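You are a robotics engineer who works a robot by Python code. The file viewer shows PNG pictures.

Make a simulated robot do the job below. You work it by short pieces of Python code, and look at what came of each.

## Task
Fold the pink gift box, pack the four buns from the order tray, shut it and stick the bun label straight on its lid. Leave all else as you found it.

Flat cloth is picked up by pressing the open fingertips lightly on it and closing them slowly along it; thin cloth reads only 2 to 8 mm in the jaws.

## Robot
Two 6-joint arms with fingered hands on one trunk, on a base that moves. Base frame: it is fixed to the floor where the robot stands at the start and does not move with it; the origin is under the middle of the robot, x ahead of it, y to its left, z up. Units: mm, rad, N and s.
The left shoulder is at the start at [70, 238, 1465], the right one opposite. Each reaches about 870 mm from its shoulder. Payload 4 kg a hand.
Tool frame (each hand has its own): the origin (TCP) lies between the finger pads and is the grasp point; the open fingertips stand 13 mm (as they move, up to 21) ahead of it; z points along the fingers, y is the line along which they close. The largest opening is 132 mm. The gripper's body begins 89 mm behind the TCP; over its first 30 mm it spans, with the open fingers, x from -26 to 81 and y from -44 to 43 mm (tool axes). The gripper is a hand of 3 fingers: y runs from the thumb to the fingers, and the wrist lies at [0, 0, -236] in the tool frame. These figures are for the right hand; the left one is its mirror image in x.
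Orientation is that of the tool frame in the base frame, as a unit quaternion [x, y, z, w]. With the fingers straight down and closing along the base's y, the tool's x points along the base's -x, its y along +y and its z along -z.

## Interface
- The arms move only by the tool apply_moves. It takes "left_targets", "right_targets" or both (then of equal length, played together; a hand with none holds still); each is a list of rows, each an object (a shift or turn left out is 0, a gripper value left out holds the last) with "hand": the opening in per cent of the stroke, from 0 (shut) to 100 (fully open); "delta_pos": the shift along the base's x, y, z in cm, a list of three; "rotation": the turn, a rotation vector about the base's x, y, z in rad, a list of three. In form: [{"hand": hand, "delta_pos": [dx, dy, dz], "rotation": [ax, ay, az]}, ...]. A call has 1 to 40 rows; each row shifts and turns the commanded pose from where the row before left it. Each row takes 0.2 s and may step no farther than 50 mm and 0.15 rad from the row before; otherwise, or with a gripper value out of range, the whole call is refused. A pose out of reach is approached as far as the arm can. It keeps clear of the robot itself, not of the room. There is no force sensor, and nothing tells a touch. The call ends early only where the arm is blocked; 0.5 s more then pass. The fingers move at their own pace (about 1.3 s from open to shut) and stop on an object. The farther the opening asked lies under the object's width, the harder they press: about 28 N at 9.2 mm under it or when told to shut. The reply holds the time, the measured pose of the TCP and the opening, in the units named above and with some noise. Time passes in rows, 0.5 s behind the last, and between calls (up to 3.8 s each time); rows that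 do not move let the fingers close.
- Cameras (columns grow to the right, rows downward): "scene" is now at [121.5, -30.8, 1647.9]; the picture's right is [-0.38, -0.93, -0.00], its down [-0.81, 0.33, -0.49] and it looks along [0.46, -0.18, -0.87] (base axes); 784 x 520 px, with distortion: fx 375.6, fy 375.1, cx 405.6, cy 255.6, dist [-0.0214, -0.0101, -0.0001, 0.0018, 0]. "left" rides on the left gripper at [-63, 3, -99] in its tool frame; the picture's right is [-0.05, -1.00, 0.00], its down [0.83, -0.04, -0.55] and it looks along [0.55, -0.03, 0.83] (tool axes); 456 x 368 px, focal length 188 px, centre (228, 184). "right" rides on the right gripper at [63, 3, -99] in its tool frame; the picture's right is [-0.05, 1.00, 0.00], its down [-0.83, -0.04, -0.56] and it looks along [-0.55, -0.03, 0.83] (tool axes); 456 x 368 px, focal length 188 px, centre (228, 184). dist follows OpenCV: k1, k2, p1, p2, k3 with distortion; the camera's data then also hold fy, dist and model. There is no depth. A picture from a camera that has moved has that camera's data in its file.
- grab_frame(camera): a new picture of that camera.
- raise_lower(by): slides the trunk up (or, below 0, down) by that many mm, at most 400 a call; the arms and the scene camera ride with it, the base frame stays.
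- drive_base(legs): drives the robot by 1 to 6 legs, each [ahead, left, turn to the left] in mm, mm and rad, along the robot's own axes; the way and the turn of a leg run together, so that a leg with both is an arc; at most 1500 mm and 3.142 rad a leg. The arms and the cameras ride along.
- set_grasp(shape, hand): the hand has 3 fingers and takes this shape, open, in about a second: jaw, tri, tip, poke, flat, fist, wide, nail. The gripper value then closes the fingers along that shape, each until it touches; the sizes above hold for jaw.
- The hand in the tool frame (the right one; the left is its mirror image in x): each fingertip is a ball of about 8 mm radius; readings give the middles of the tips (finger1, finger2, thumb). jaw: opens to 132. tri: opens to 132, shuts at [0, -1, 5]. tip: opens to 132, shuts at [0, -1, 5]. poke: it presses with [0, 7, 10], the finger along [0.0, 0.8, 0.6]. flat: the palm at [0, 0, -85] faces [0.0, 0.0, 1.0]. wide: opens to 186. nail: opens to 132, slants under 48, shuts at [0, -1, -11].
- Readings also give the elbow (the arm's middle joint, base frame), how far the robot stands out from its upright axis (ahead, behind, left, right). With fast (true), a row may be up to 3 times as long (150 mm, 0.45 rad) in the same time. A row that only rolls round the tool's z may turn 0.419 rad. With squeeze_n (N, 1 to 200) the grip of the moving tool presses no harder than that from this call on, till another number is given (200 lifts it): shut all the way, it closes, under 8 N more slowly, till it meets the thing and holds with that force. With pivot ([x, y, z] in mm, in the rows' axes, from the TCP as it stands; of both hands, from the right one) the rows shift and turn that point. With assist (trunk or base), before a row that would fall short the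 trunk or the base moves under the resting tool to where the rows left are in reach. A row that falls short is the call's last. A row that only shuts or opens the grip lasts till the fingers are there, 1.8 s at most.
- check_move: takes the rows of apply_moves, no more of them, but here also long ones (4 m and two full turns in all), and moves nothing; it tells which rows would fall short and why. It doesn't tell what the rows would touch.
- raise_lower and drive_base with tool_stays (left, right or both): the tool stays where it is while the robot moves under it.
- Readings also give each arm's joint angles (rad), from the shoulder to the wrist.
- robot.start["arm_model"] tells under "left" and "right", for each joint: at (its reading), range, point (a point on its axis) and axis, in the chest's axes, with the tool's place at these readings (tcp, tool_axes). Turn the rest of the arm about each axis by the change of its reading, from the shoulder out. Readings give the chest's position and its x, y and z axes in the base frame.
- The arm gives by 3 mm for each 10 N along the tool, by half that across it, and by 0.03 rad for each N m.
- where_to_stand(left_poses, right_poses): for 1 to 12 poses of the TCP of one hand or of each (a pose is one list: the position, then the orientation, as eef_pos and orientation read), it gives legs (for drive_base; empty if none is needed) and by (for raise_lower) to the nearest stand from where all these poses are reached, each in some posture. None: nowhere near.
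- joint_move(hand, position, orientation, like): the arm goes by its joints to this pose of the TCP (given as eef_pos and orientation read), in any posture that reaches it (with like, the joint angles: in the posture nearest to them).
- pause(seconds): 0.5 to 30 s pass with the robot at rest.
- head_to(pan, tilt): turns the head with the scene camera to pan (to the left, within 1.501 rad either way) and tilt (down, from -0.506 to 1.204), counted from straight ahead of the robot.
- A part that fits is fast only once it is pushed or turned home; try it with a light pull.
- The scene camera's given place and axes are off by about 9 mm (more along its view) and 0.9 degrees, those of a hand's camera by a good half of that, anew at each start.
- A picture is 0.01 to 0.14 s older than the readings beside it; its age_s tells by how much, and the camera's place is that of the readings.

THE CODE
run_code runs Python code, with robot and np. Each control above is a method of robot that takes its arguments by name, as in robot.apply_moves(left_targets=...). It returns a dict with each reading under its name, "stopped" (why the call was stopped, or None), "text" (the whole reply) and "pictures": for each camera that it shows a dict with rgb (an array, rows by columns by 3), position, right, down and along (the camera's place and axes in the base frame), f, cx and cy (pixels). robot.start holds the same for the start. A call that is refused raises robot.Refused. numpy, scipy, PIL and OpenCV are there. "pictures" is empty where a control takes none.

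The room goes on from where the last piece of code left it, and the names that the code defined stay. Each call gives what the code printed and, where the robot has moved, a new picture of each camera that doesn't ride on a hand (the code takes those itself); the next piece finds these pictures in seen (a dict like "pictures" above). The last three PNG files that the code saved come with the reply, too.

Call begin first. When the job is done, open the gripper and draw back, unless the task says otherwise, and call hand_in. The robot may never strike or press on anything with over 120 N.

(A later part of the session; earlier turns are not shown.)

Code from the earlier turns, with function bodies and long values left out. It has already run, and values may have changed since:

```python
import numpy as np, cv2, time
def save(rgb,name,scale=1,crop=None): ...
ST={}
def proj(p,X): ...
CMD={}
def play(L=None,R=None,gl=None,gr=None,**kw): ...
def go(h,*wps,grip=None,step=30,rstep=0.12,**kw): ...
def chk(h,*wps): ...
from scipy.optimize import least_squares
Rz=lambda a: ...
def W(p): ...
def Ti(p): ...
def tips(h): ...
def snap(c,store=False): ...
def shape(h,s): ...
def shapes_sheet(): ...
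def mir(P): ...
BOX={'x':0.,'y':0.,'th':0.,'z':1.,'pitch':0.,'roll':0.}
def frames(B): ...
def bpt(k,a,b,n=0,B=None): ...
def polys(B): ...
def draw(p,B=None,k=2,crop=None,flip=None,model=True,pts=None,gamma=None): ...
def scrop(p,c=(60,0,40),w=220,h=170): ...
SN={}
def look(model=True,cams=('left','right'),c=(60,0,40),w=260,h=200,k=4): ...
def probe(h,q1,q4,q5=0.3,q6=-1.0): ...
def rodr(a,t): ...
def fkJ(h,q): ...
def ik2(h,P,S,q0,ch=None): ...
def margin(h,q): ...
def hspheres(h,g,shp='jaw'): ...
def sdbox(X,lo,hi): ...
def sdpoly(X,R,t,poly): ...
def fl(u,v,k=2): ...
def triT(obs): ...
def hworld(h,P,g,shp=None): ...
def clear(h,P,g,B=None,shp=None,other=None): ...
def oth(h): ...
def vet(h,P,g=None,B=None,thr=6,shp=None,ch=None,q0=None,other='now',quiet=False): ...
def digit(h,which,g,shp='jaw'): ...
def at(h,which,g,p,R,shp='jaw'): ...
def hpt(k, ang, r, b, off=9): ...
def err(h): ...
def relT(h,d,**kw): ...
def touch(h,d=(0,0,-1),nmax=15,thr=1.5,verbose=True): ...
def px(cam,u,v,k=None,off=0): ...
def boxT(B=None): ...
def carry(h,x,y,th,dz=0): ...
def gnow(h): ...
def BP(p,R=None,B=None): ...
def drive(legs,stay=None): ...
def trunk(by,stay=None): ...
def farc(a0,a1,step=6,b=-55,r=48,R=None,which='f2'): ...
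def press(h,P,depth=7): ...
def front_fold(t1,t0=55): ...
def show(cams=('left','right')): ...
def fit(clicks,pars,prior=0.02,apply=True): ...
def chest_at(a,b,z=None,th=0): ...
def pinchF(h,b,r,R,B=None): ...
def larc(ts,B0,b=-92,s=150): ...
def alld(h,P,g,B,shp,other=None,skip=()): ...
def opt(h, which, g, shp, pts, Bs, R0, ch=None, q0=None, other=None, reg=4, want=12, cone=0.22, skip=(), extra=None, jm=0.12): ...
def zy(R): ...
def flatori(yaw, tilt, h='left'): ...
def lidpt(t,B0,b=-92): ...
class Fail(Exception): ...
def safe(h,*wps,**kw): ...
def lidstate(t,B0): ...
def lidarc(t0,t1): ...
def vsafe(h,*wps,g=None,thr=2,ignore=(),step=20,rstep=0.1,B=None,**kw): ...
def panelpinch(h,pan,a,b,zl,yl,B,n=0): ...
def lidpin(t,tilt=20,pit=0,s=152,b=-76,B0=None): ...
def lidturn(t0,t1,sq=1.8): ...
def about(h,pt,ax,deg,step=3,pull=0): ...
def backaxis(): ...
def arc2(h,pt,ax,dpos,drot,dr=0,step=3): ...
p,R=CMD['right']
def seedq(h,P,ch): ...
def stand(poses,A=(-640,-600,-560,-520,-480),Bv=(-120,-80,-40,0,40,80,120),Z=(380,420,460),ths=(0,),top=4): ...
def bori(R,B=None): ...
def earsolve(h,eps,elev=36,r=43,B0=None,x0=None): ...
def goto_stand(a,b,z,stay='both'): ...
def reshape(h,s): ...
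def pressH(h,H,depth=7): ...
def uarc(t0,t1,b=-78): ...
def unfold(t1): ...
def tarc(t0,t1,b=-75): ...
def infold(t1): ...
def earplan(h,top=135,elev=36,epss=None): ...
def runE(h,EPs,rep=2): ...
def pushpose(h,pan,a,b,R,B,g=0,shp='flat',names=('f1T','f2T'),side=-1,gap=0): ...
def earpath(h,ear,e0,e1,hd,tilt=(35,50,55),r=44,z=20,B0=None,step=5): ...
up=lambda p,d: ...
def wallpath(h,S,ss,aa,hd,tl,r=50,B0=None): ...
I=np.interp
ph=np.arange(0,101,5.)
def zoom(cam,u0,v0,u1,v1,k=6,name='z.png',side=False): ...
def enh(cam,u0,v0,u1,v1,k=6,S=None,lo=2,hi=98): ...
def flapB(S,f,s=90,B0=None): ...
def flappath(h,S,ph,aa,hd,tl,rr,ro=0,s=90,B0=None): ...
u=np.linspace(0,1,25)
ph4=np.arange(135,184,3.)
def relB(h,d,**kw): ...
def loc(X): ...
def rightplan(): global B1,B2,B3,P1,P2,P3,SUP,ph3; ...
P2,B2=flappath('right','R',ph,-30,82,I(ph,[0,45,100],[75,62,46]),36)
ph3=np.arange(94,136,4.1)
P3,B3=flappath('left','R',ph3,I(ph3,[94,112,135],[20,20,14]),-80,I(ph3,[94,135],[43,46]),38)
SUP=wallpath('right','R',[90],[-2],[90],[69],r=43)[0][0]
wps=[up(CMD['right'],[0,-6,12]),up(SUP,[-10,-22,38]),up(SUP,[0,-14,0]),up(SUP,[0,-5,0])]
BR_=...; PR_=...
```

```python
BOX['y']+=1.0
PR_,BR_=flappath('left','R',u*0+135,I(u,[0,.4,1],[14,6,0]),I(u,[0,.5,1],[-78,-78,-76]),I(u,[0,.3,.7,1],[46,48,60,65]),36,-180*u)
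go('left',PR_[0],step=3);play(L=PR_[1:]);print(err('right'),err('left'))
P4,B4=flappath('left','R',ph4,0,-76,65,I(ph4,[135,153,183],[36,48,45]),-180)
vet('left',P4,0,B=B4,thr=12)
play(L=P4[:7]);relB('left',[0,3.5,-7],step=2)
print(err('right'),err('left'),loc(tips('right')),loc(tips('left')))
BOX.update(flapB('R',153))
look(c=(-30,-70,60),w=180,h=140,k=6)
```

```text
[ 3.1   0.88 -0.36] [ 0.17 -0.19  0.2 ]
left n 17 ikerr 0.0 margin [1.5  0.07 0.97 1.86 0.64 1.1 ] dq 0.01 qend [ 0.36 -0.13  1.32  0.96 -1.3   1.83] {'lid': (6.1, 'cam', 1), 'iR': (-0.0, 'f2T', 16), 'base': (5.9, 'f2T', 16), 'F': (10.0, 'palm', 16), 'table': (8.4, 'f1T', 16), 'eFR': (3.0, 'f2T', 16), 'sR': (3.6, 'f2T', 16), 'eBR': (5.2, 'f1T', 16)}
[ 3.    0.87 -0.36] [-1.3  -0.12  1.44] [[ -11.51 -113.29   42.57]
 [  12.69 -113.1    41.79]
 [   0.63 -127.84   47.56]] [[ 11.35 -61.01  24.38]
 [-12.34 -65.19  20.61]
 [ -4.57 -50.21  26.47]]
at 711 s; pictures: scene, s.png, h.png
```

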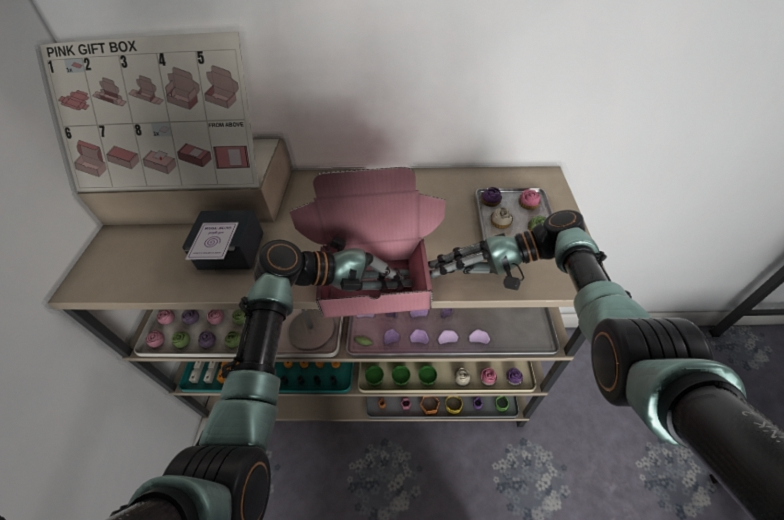

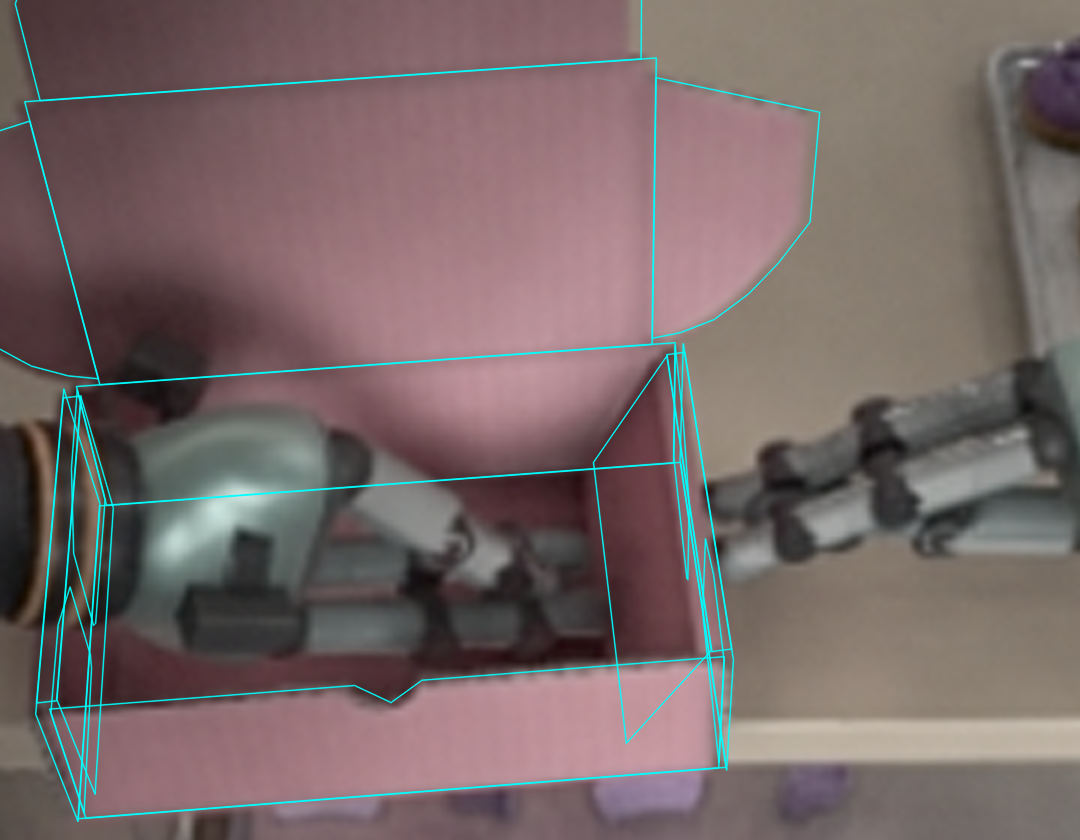

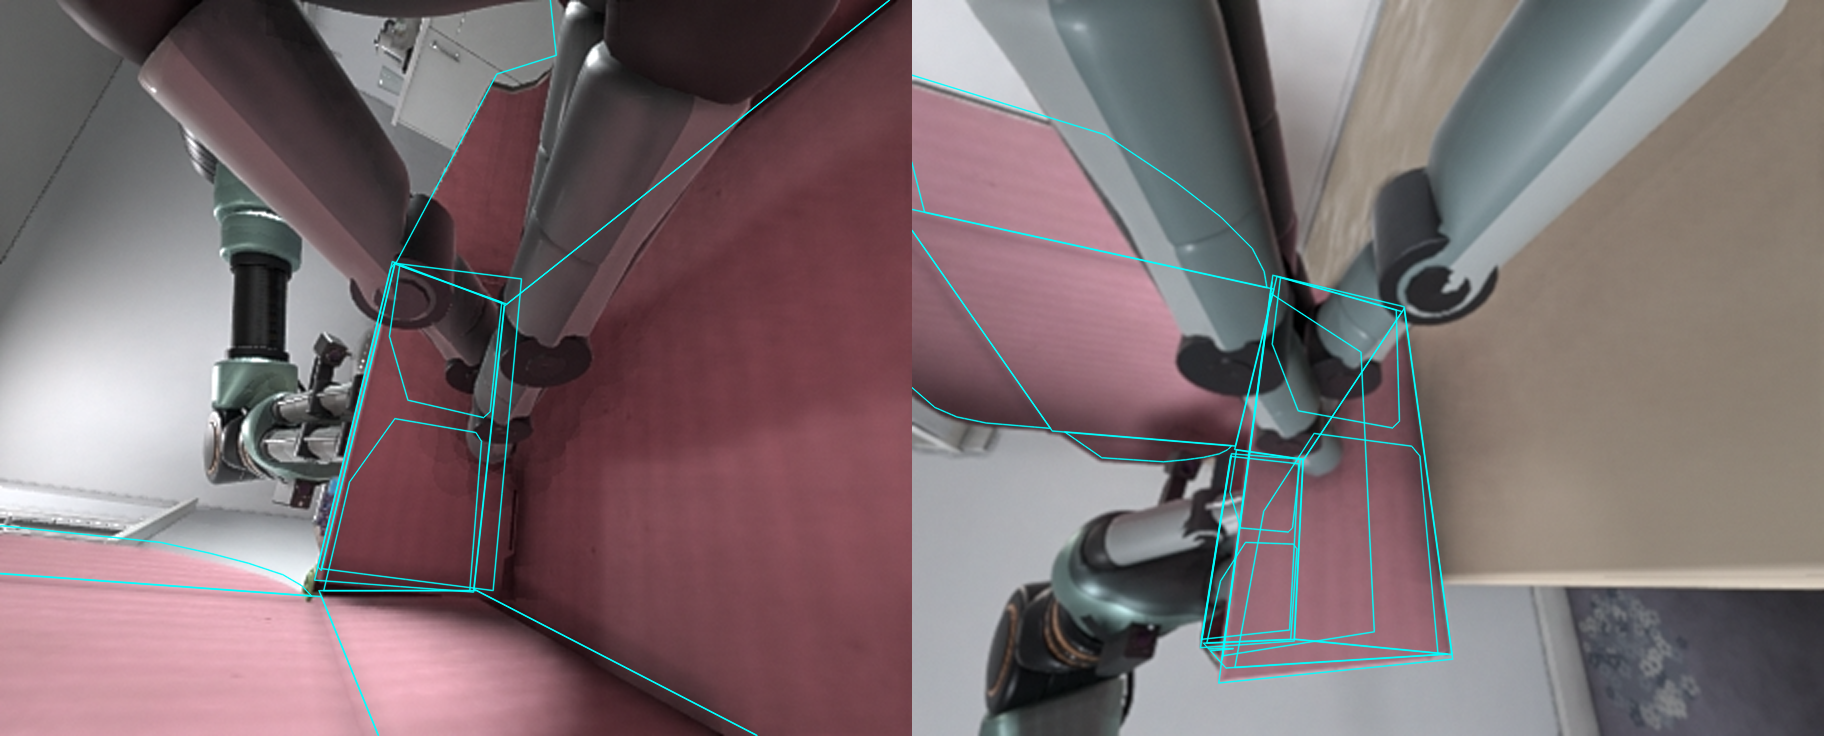

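```python
relB('left',[0,1,-2.5],step=2)
for i in range(19):
    relB('left',[0,-2,0]);e=err('left');tr=loc(tips('right'));tl=loc(tips('left'));gap=tl[1,1]-tr[0,1]-16
    print(i,e.round(1),err('right').round(1),tl[0].round(1),tl[1].round(1),tr[0].round(1),tr[1].round(1),'gap',round(gap,1))
    if np.linalg.norm(e)>9 or gap<8.3: break
BOX.update(flapB('R',178))
look(c=(-30,-70,60),w=180,h=140,k=6)
```

```text
0 [-0.2 -1.3  0.7] [ 3.1  1.1 -0.5] [ 12.4 -63.3  21.2] [-11.  -66.8  17.1] [ -11.4 -113.1   42.5] [  12.8 -112.9   41.7] gap 30.3
1 [0.2 0.1 0.7] [ 3.1  1.  -0.5] [ 12.9 -63.9  21.2] [-10.5 -67.4  17.1] [ -11.5 -113.2   42.4] [  12.7 -113.    41.7] gap 29.8
2 [0.  1.  0.5] [ 3.   0.4 -0.4] [ 12.8 -65.   21. ] [-10.6 -68.5  16.9] [ -11.4 -113.8   42.6] [  12.8 -113.6   41.8] gap 29.3
3 [0.1 1.5 1.8] [ 2.8 -1.1  0.1] [ 12.9 -66.5  22.3] [-10.5 -69.9  18.2] [ -11.9 -115.2   43. ] [  12.3 -115.    42.3] gap 29.3
4 [-1.   1.6  1.1] [ 2.5 -1.3  1.2] [ 11.8 -68.2  21.6] [-12.6 -70.7  16.2] [ -12.2 -115.4   44.1] [  12.  -115.2   43.4] gap 28.7
5 [-0.1  2.3  1. ] [ 2.8 -2.2  1.6] [ 12.8 -69.5  21.4] [-10.5 -73.4  17.8] [ -12.  -116.3   44.6] [  12.2 -116.2   43.9] gap 26.9
6 [-0.5  2.8 -1.5] [ 3.4 -2.4  0.9] [ 12.4 -71.   18.9] [-12.  -76.2  17.3] [ -10.9 -117.    42.5] [  12.8 -116.5   43.2] gap 24.9
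7 [0.1 3.4 1.4] [ 3.3 -2.8  0.6] [ 12.8 -72.5  21.6] [-10.6 -77.8  24.4] [ -11.  -117.4   42.2] [  13.8 -117.3   42.2] gap 23.7
8 [-1.2  5.6 -1.7] [ 2.9 -3.7  1.4] [ 11.7 -72.2  18.5] [-11.5 -78.   21.8] [ -11.5 -118.3   43. ] [  13.3 -118.1   43. ] gap 24.2
9 [-0.8  4.8 -0.6] [ 3.1 -3.6  1.9] [ 12.  -75.   19.6] [-11.4 -80.9  24. ] [ -11.6 -118.8   41.7] [  13.5 -118.2   43.5] gap 21.9
10 [ 0.1  4.8 -1.5] [ 2.6 -4.1  2.1] [ 12.9 -77.2  18.7] [-11.2 -83.3  25.6] [ -12.2 -119.2   41.9] [  12.9 -118.6   43.8] gap 19.9
11 [-0.3  4.6 -1.8] [ 2.6 -4.6  1.7] [ 12.5 -79.4  18.4] [-10.7 -86.9  26.6] [ -12.2 -119.7   41.4] [  12.9 -119.    43.3] gap 16.8
12 [-1.2  3.9 -1.8] [ 2.6 -4.1  1.2] [ 11.6 -82.   18.4] [-11.7 -89.5  26.6] [ -12.1 -119.2   41. ] [  13.  -118.6   42.9] gap 13.7
13 [-1.4  5.5  0.3] [ 2.8 -4.1  1.1] [ 11.6 -82.7  21.4] [-11.7 -89.9  28.7] [ -11.9 -119.2   40.8] [  13.2 -118.5   42.7] gap 13.3
14 [-1.   4.4 -1.1] [ 3.1 -3.7  1.3] [ 11.9 -85.8  20. ] [-11.4 -93.   27.3] [ -11.6 -118.9   41. ] [  13.5 -118.2   42.9] gap 9.9
15 [ 1.2  4.2 -0.5] [ 3.4 -4.5  1.5] [ 14.  -88.2  20.6] [ -9.2 -95.3  27.7] [ -11.1 -120.8   41.8] [  13.8 -119.    43.1] gap 9.5
16 [ 0.7  5.1 -1.1] [ 4.2 -6.3  1.9] [ 13.6 -89.2  20. ] [ -9.6 -96.4  27.1] [  -9.9 -120.4   41.5] [  13.1 -121.3   42.2] gap 8.1
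at 723 s; pictures: scene, s.png, h.png
```

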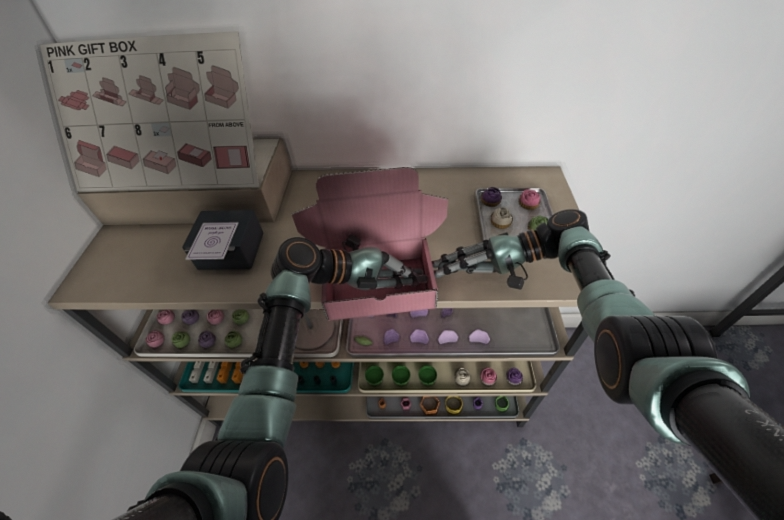

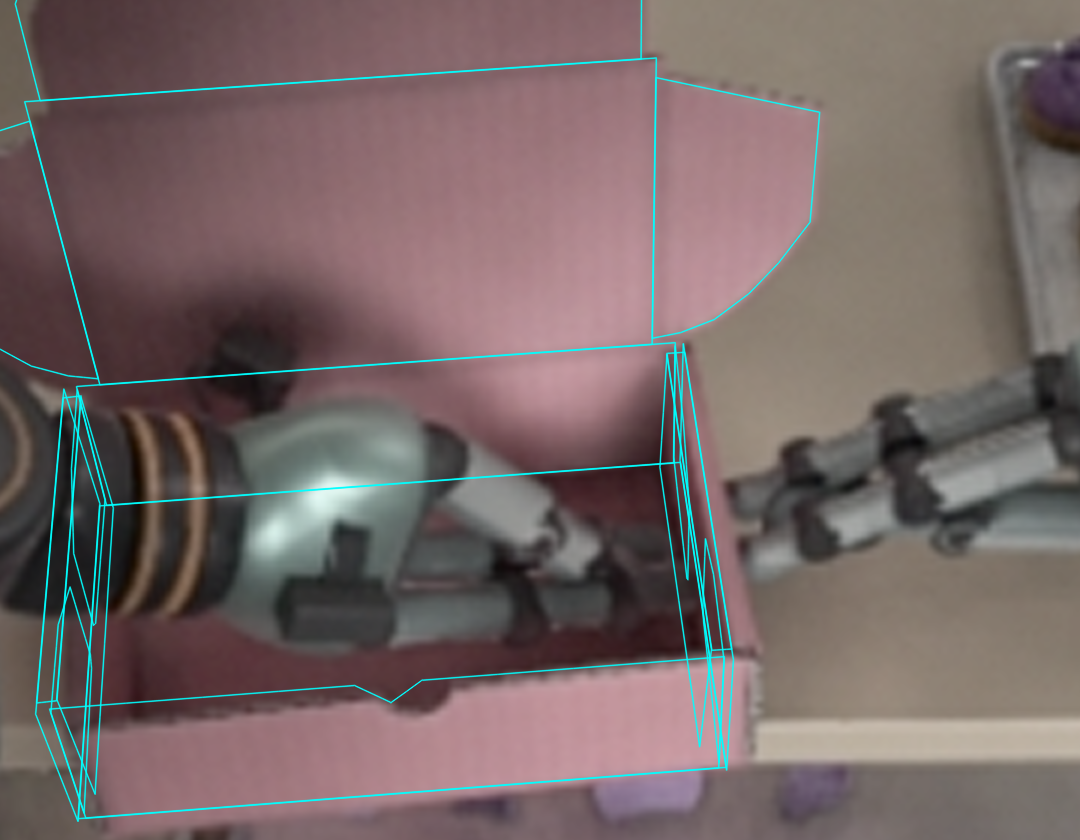

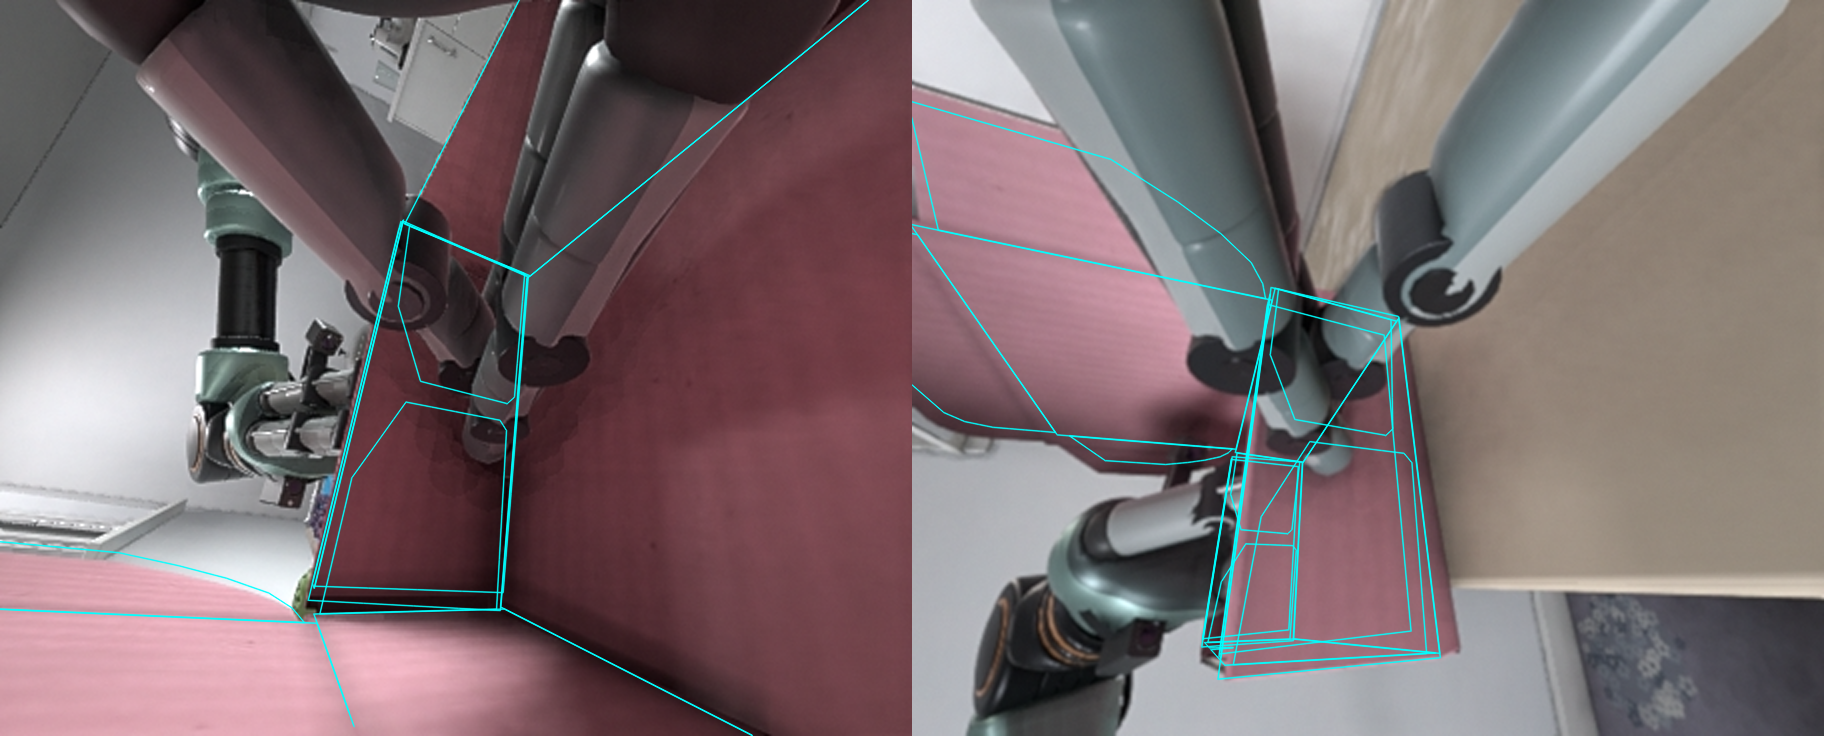

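```python
BOX.update(flapB('R',180));BOX.update(th=7,x=-71.5,y=-24)
for i in range(3): relB('left',[0,3,0]);relB('right',[0,-2.5,0])
relB('left',[-2,12,3],step=4);relB('right',[0,-14,4],step=4)
print(err('right'),err('left'))
p0=CMD['left'];R0_=bori(flatori(-76,62))
wps=[up(p0,[-12,10,25]),(W(Ti(p0[0])+[-25,15,55]),R0_*Rz(np.radians(-170))),(W(Ti(p0[0])+[-15,25,60]),R0_*Rz(np.radians(-90))),(W(BP([-15,15,75])),bori(flatori(-82,48))*Rz(np.radians(-90)))]
vsafe('left',*wps,thr=-1)
vsafe('right',up(CMD['right'],[-50,-10,50]))
look(c=(-30,-40,60),w=180,h=140,k=6)
uv=proj(SN['left'],W(np.array([bpt('base',a,-97) for a in(-64,64)])))
c=uv.mean(0);cr=(int(c[0]-110),max(0,int(c[1]-70)),int(c[0]+110),int(c[1]+45))
im=draw(SN['left'],k=6,crop=cr,model=False);save(np.clip(im*1.7,0,255).astype(np.uint8),'z.png')
```

```text
[-0.   -0.02  0.24] [-0.03 -0.43  0.54]
left n 22 ikerr 0.2 margin [1.43 0.08 0.86 1.88 0.35 1.09] dq 0.1 qend [ 0.4   0.01  1.56  0.81 -1.65  0.45] {}
right n 4 ikerr 0.1 margin [1.66 0.4  0.37 1.49 0.26 1.23] dq 0.17 qend [ 0.51  0.18  1.15  1.38 -1.75 -1.54] {}
at 738 s; pictures: scene, s.png, h.png, z.png
```

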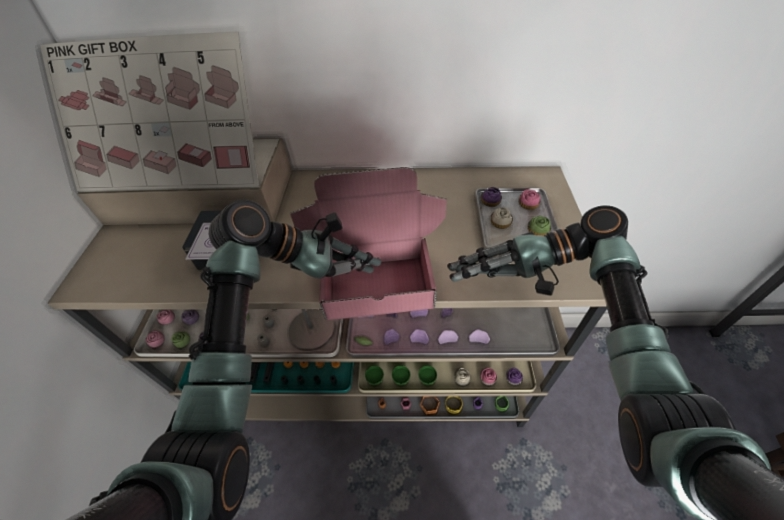

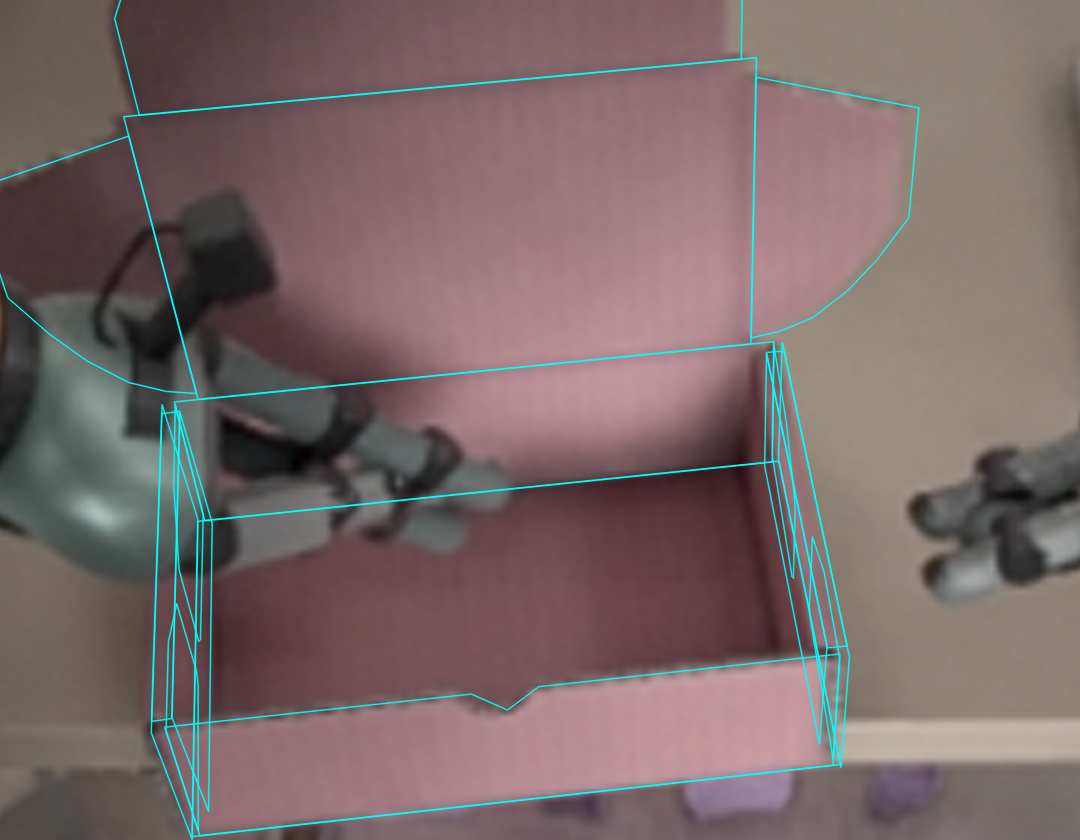

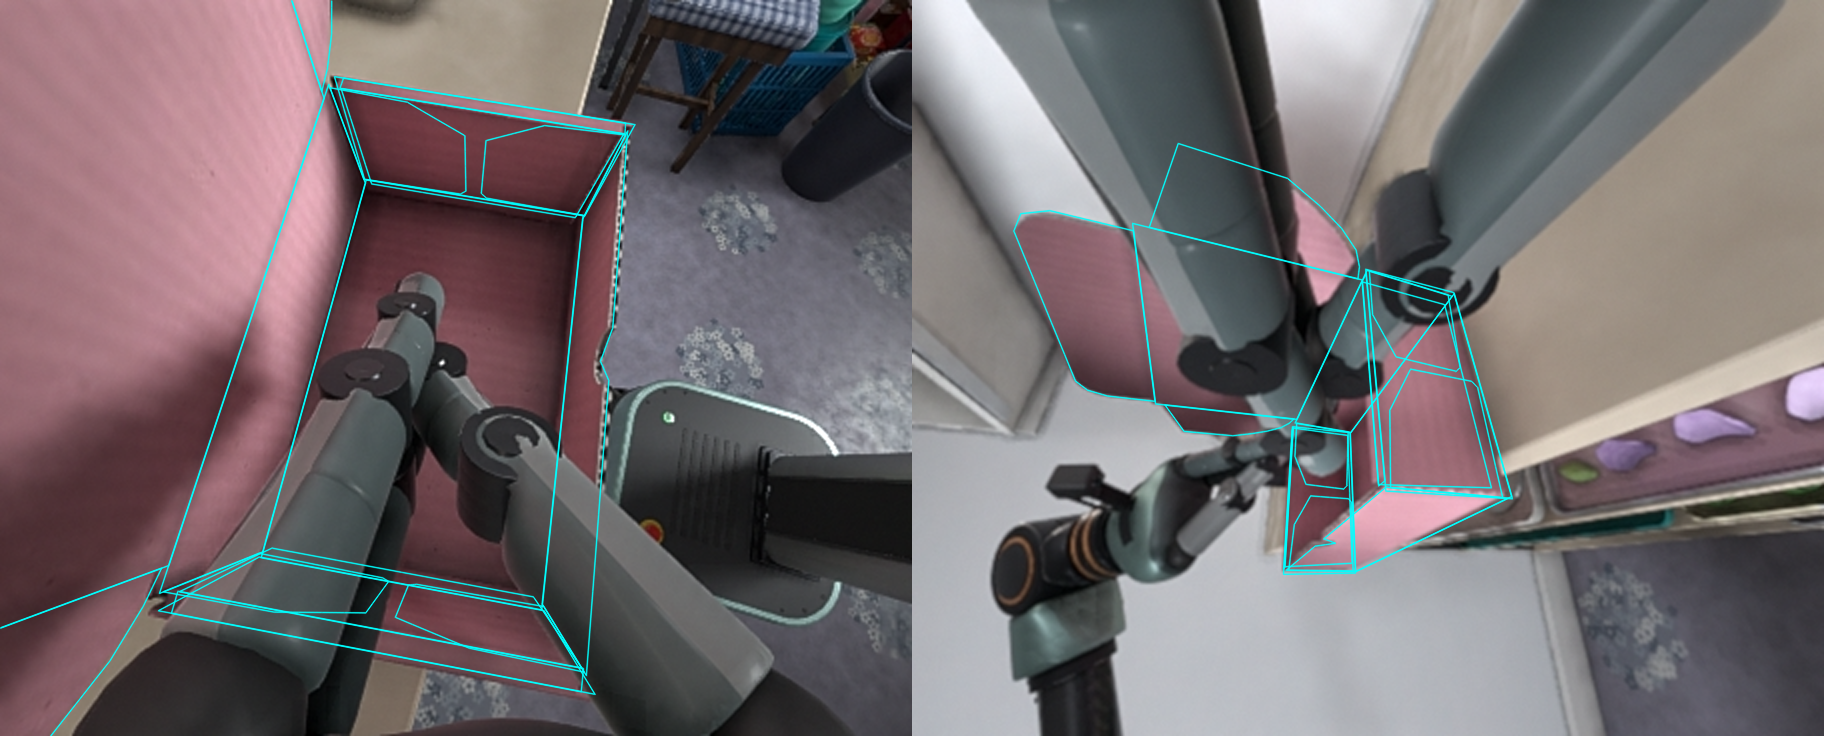

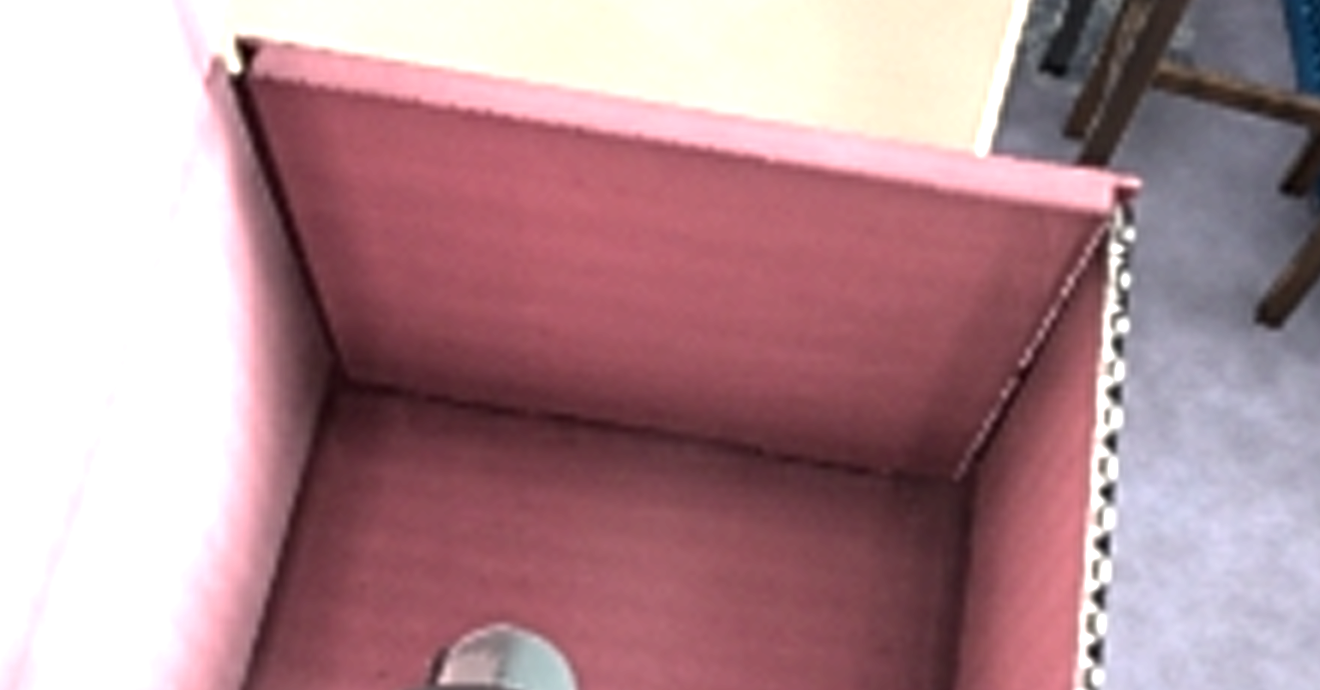

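```python
fit([('scene','F',-113,0,502,711),('scene','wR',224,-142,902,113),('scene','wL',224,142,-14,184),('scene','base',-64,102.7,190,836),('scene','base',-64,-102.7,832,765),('right','base',-64,-102.7,1505,500),('right','F',-123,100.3,1285,568),('right','base',-64,102.7,1356,570),('left','sR',65,-163,333,78),('left','sR',-65,-163,634,126),('left','sL',65,163,147,611),('left','sL',-65,163,592,699)],['x','y','th','B','F','sR','sL'])
def bz(cam,u,v,z):
    p=SN[cam];uu=px(cam,u,v)
    s=least_squares(lambda x:proj(p,W(BP([x[0],x[1],z])))[0]-uu,[0,0]);return s.x.round(1)
# foot of the right flap from the zoom (6x crop)
for U,V in((345,377),(600,421),(950,478)):
    print(bz('left',(cr[0]+(U+.5)/6)*2-.5,(cr[1]+(V+.5)/6)*2-.5,2.2))
for U,V in((247,76),(1108,213)):
    print('top inner',bz('left',(cr[0]+(U+.5)/6)*2-.5,(cr[1]+(V+.5)/6)*2-.5,62))
zoom('left',100,520,660,735,k=5)
```

```text
{'x': -71.3, 'y': -21.6, 'th': 6.7, 'B': 86.4, 'F': 91.5, 'sR': 88.8, 'sL': 90.1} res [0.8 1.9 3.6 1.2 0.1 1.5 0.2 1.1 0.5 0.5 3.3 0.8]
[ 61.6 -97.3]
[ 11.7 -97.3]
[-56.1 -98.1]
top inner [ 63.2 -97.3]
top inner [-59.4 -98.5]
at 738 s; pictures: z.png
```

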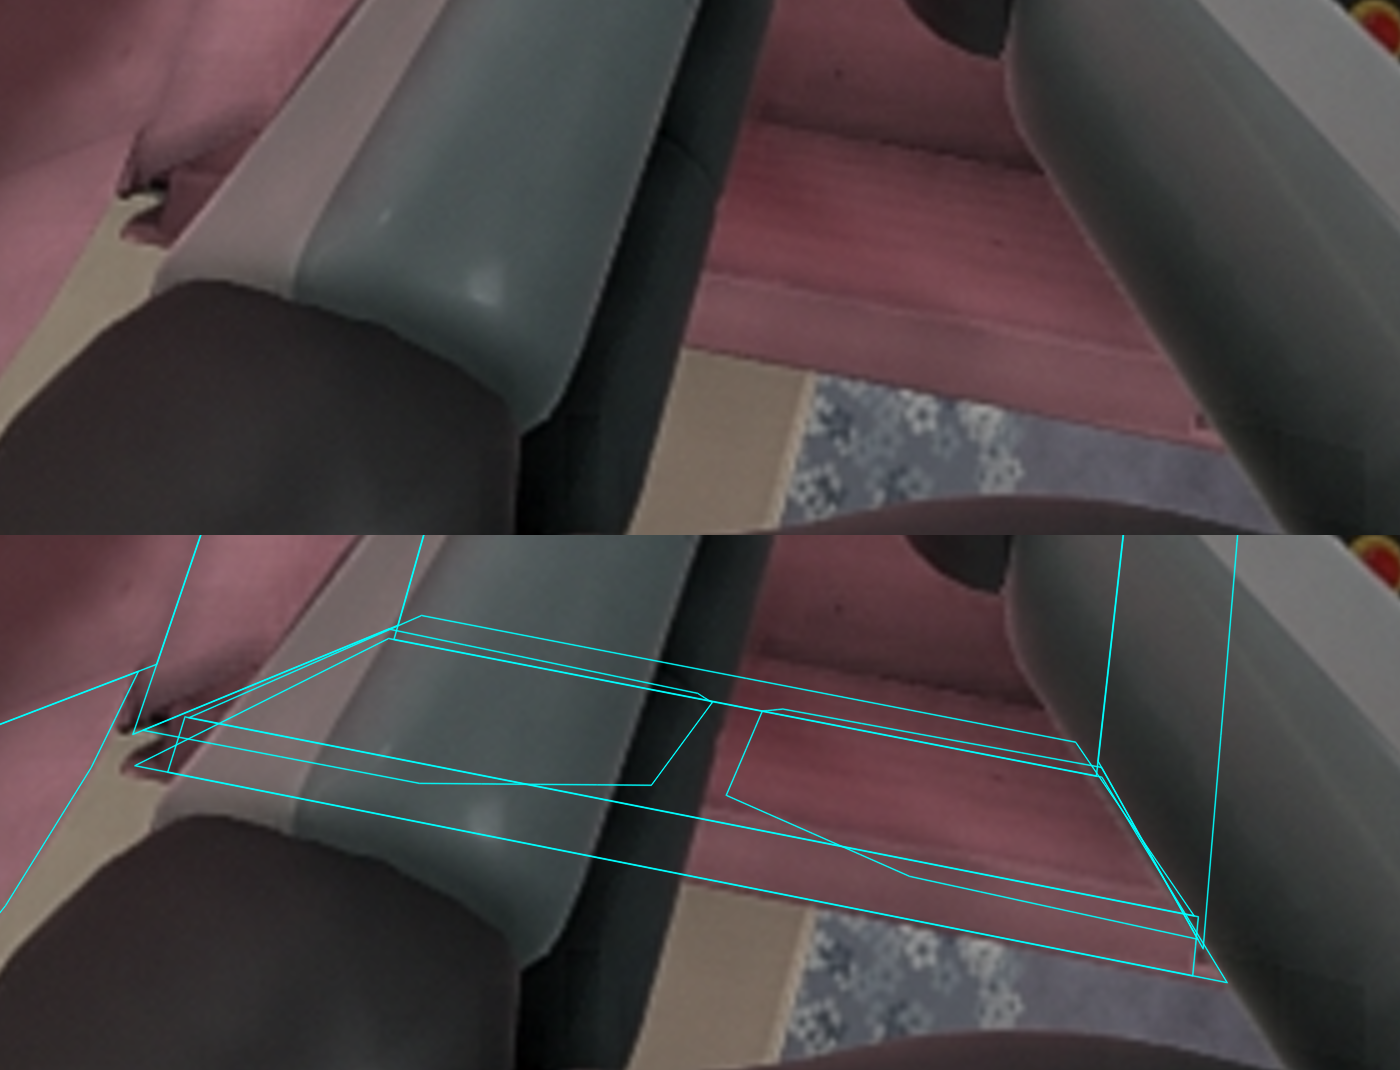

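```python
print('left foot',bz('left',460,578,2.2))
def foot(h,S,name):
    k=1 if S=='L' else -1;p=SN[h]=snap(h)
    # rectified view of the inner wall's plane near its foot, 10 px/mm
    aa=np.arange(-66,66,.1);zz=np.arange(14,-10,-.1);A,Z=np.meshgrid(aa,zz)
    X=W(BP(np.c_[A.ravel(),np.full(A.size,k*95.5),Z.ravel()]));uv=proj(p,X).astype(np.float32).reshape(*A.shape,2)
    im=cv2.remap(p['rgb'],uv[...,0],uv[...,1],cv2.INTER_CUBIC).astype(float);im=(im*150/im.mean()).clip(0,255).astype(np.uint8)
    print('cam',loc(Ti(p['position'])).round());return im
Pv=(W(BP([0,-50,30])),bori(flatori(-86,50))*Rz(np.radians(-90)))
vsafe('left',Pv,thr=4)
imR=foot('left','R','');imR2=draw(SN['left'],k=2,model=False)
vsafe('left',(W(BP([-15,15,80])),Pv[1]),(W(BP([-30,120,120])),bori(flatori(-80,55))*Rz(np.radians(-60))))
Pv=(W(BP([0,50,30])),bori(flatori(84,50))*Rz(np.radians(90)))
vsafe('right',(W(BP([-40,-120,125])),bori(flatori(78,55))*Rz(np.radians(60))),(W(BP([-15,-15,85])),Pv[1]),Pv,thr=4)
imL=foot('right','L','')
save(np.vstack([imR,imL]),'z.png');save(np.hstack([imR2,draw(SN['right'],k=2,model=False)]),'h.png')
```

```text
left foot [-27.2  93.4]
left n 4 ikerr 0.0 margin [1.56 0.12 0.91 2.08 0.38 2.6 ] dq 0.09 qend [ 0.48 -0.11  1.26  0.74 -1.52  0.27] {'table': (2.5, 'f2T', 3), 'base': (0.2, 'f2T', 3)}
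Traceback (most recent call last):
  File "code161", line 10, in <module>
    vsafe('left',Pv,thr=4)
    ~~~~~^^^^^^^^^^^^^^^^^
  File "code63", line 7, in vsafe
    if bad: raise Fail(str(bad))
            ^^^^^^^^^^^^^^^^^^^^
Fail: {'table': (2.5, 'f2T', 3), 'base': (0.2, 'f2T', 3)}
at 738 s; pictures: none, as the robot has not moved
```

```python
Pv=(W(BP([0,-45,42])),bori(flatori(-86,50))*Rz(np.radians(-90)))
vsafe('left',Pv,thr=4)
imR=foot('left','R','');imR2=draw(SN['left'],k=2,model=False)
vsafe('left',(W(BP([-15,15,90])),Pv[1]),(W(BP([-30,130,125])),bori(flatori(-80,55))*Rz(np.radians(-60))))
Pv=(W(BP([0,40,42])),bori(flatori(84,52))*Rz(np.radians(90)))
vsafe('right',(W(BP([-40,-120,125])),bori(flatori(78,55))*Rz(np.radians(60))),(W(BP([-15,-15,90])),Pv[1]),Pv,thr=4)
imL=foot('right','L','')
save(np.vstack([imR,imL]),'z.png');save(np.hstack([imR2,draw(SN['right'],k=2,model=False)]),'h.png')
```

```text
left n 4 ikerr 0.0 margin [1.57 0.13 0.95 2.07 0.38 2.59] dq 0.07 qend [ 0.48 -0.1   1.3   0.75 -1.55  0.29] {}
cam [  7.  -8. 153.]
left n 11 ikerr 0.0 margin [1.46 0.15 0.83 1.52 0.31 2.59] dq 0.07 qend [ 0.31  0.44  1.68  1.34 -1.56  0.  ] {}
right n 22 ikerr 0.0 margin [ 1.59 -0.05  0.67  1.5   0.26  1.59] dq 0.12 qend [ 0.61 -0.3   1.02  0.65 -1.5   0.15] {}
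Traceback (most recent call last):
  File "code162", line 6, in <module>
    vsafe('right',(W(BP([-40,-120,125])),bori(flatori(78,55))*Rz(np.radians(60))),(W(BP([-15,-15,90])),Pv[1]),Pv,thr=4)
    ~~~~~^^^^^^^^^^^^^^^^^^^^^^^^^^^^^^^^^^^^^^^^^^^^^^^^^^^^^^^^^^^^^^^^^^^^^^^^^^^^^^^^^^^^^^^^^^^^^^^^^^^^^^^^^^^^^^
  File "code63", line 8, in vsafe
    return safe(h,*wps,grip=g,step=step,rstep=rstep,**kw)
  File "code58", line 6, in safe
    if not t.startswith('every'): raise Fail(h+' '+t[:400])
                                  ^^^^^^^^^^^^^^^^^^^^^^^^^
Fail: right right hand would fall short: row 3 (row 3: the arm would meet the robot's body; short by 59.0 mm and 0.0 rad; the last pose is in reach with the trunk moved by 100.0 mm; with assist the robot looks for a place from which the rows are in reach)
right fingertips at the last pose, as now bent (base frame): [[467.0, -274.0, 893.0], [466.0, -289.0, 874.0], [467.0, -293.0, 892.0]]
at 742 s; pictures: scene
```

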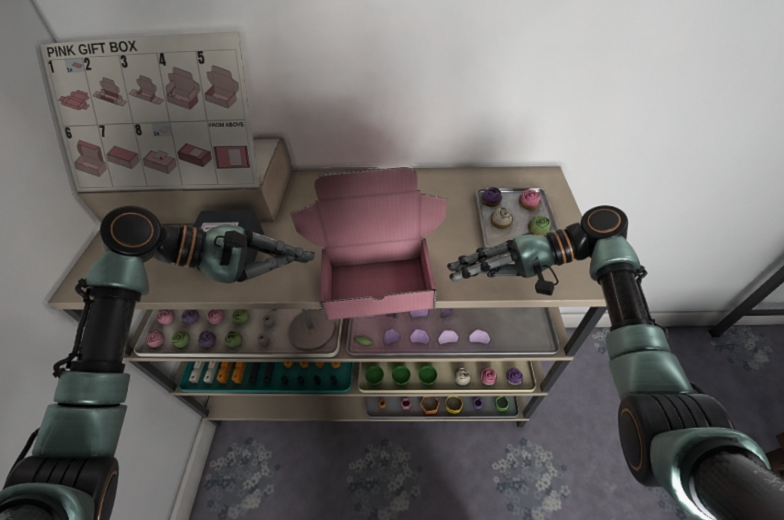

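```python
goto_stand(-635,5,438)
Pv=(W(BP([0,40,42])),bori(flatori(82,52))*Rz(np.radians(90)))
vsafe('right',(W(BP([-40,-120,125])),bori(flatori(78,55))*Rz(np.radians(60))),(W(BP([-15,-15,90])),Pv[1]),Pv,thr=4)
imL=foot('right','L','')
save(np.vstack([imR,imL]),'z.png');save(np.hstack([imR2,draw(SN['right'],k=2,model=False)]),'h.png')
```

```text
chest [-653.  -89.  438.]
chest [-637.    3.  438.] [-119.7, -255.7, -0.082]
right n 22 ikerr 0.0 margin [1.55 0.07 0.75 1.35 0.22 1.47] dq 0.13 qend [ 0.48 -0.13  1.23  0.79 -1.6   0.16] {}
cam [  6.   1. 141.]
at 754 s; pictures: scene, z.png, h.png
```

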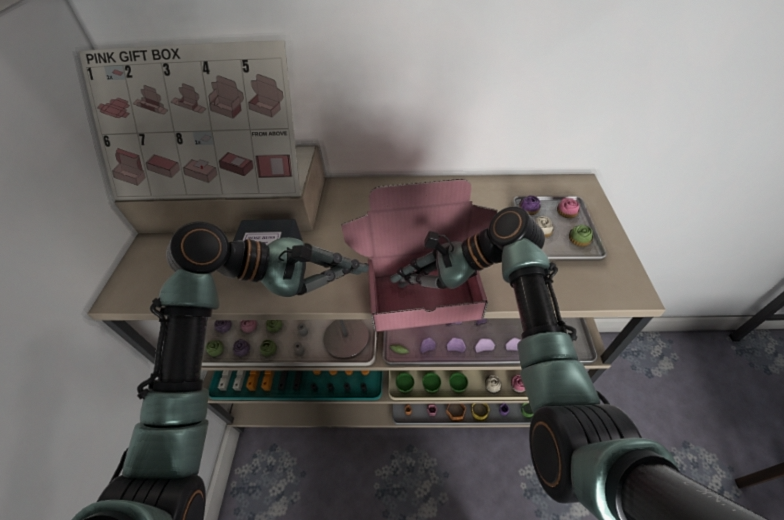

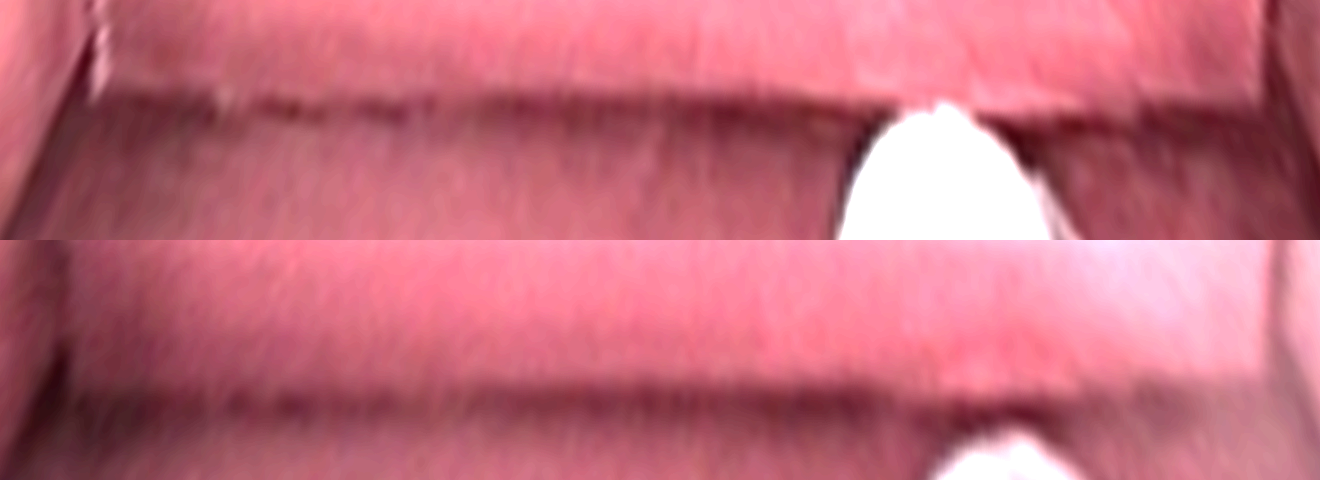

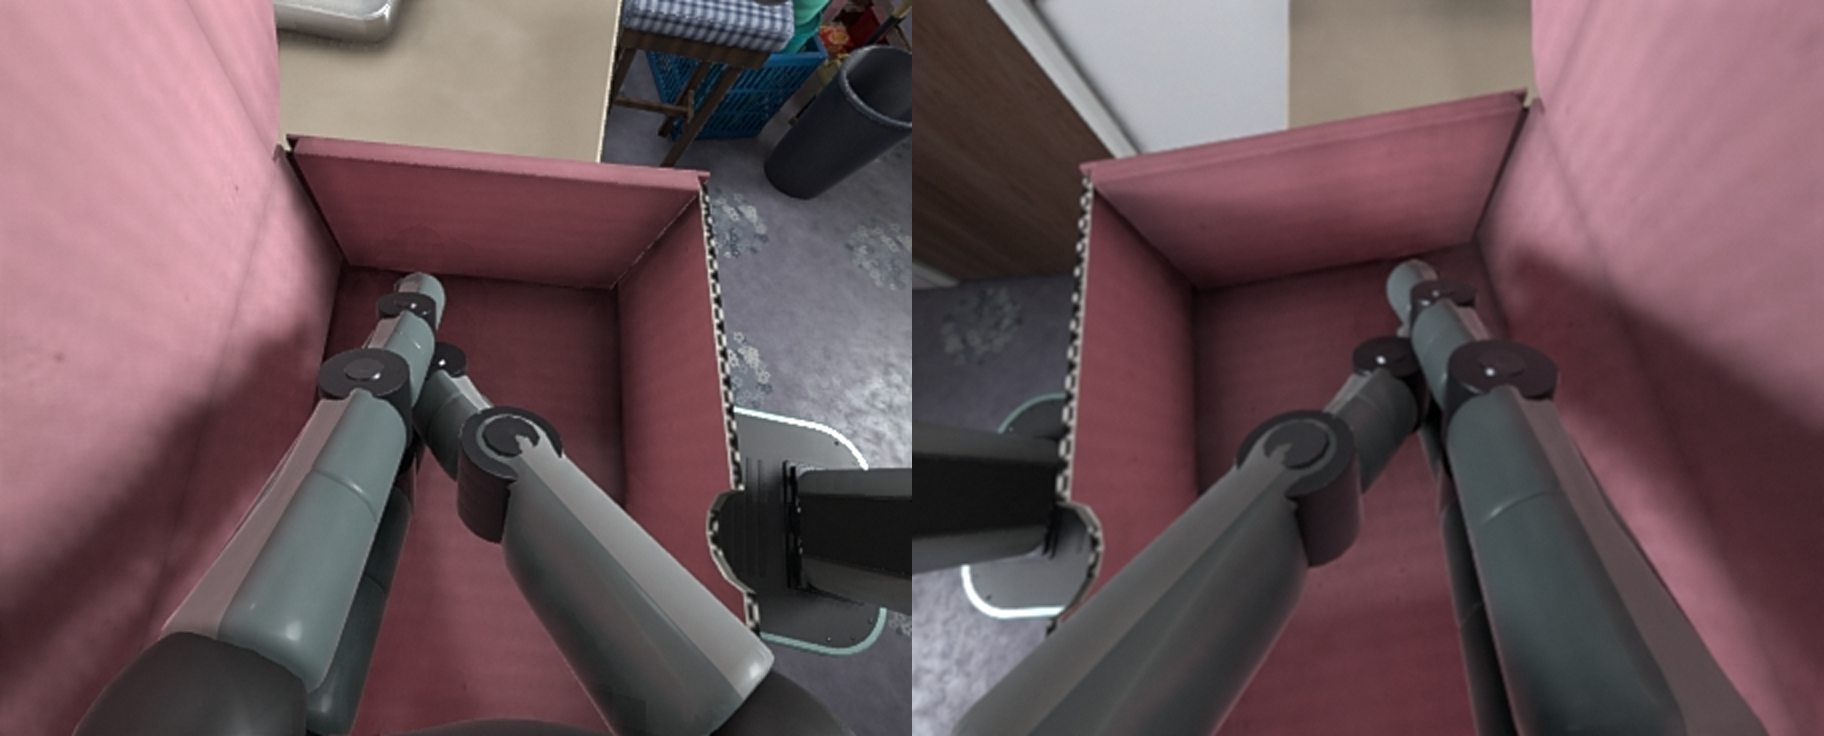

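```python
vsafe('right',(W(BP([-15,-15,95])),CMD['right'][1]),(W([-110,-170,135]),bori(flatori(75,60))*Rz(np.radians(80))))
sl_=bpt('base',-33.5,96.8,-1);print(sl_)
# left camera low in front of the table, looking up at the slot
Rv=flatori(-55,100)*Rz(np.radians(0))
for cand in ([-160,95,-60],[-165,100,-70]):
    Pv=(W(cand),Rv);cam=Ti(Pv[0]+Pv[1].apply([-63,3,-99]));print(cam.round(),end=' ');vet('left',[Pv],0,thr=25)
Pv=(W([-160,75,-55]),Rv)
vsafe('left',(W([-190,130,110]),flatori(-65,75)),(W([-200,110,20]),flatori(-58,92)),Pv,thr=15)
p=SN['left']=snap('left');uv=proj(p,W(sl_))[0];print(uv)
cr=(int(uv[0]-45),int(uv[1]-35),int(uv[0]+45),int(uv[1]+35))
im=draw(p,k=12,crop=cr,model=False).astype(float);save((im*130/im.mean()).clip(0,255).astype(np.uint8),'z.png');save(draw(p,k=2,model=False),'h.png')
```

```text
right n 12 ikerr 0.0 margin [1.48 0.1  0.93 1.4  0.26 2.72] dq 0.07 qend [ 0.32  0.43  1.58  1.47 -1.61  0.2 ] {}
[-115.8    70.64    0.02]
[-268.  139.  -74.] left n 1 ikerr 0.1 margin [1.23 0.25 0.45 0.71 0.72 0.62] dq 0 qend [ 0.08  0.07  0.8   2.16 -1.29 -2.38] {}
[-273.  144.  -84.] left n 1 ikerr 0.0 margin [1.25 0.26 0.37 0.69 0.68 0.58] dq 0 qend [ 0.1   0.08  0.72  2.17 -1.32 -2.43] {}
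left n 21 ikerr 0.1 margin [0.89 0.22 0.5  0.73 0.45 0.63] dq 0.18 qend [ 0.05  0.04  0.85  2.13 -1.25 -2.37] {'base': (7.4, 'f2T', 19), 'F': (8.4, 'f2T', 19), 'eFL': (10.1, 'f2T', 18), 'sL': (7.2, 'f2T', 19)}
Traceback (most recent call last):
  File "code164", line 8, in <module>
    vsafe('left',(W([-190,130,110]),flatori(-65,75)),(W([-200,110,20]),flatori(-58,92)),Pv,thr=15)
    ~~~~~^^^^^^^^^^^^^^^^^^^^^^^^^^^^^^^^^^^^^^^^^^^^^^^^^^^^^^^^^^^^^^^^^^^^^^^^^^^^^^^^^^^^^^^^^
  File "code63", line 7, in vsafe
    if bad: raise Fail(str(bad))
            ^^^^^^^^^^^^^^^^^^^^
Fail: {'base': (7.4, 'f2T', 19), 'F': (8.4, 'f2T', 19), 'eFL': (10.1, 'f2T', 18), 'sL': (7.2, 'f2T', 19)}
at 757 s; pictures: scene
```

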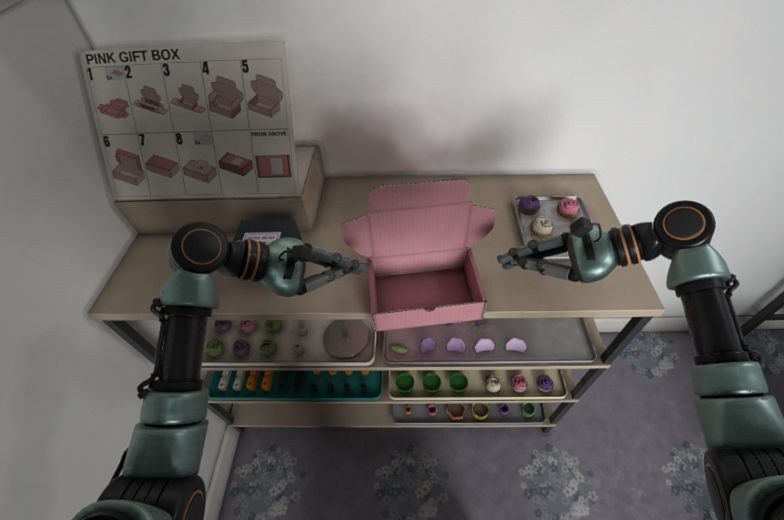

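```python
Pv=(W([-160,80,-62]),Rv)
vsafe('left',(W([-190,140,110]),flatori(-65,75)),(W([-210,135,10]),flatori(-58,92)),(W([-195,115,-62]),Rv),Pv,thr=14)
p=SN['left']=snap('left');uv=proj(p,W(sl_))[0];print(uv,Ti(p['position']))
cr=(int(uv[0]-45),int(uv[1]-35),int(uv[0]+45),int(uv[1]+35))
im=draw(p,k=12,crop=cr,model=False).astype(float);save((255*(im/255)**0.6).clip(0,255).astype(np.uint8),'z.png');save(draw(p,k=2,model=False),'h.png')
```

```text
left n 24 ikerr 0.1 margin [0.87 0.23 0.44 0.67 0.45 0.6 ] dq 0.19 qend [ 0.08  0.04  0.79  2.14 -1.27 -2.4 ] {}
[170.13 178.3 ] [-265.36  126.6   -72.75]
at 762 s; pictures: scene, z.png, h.png
```

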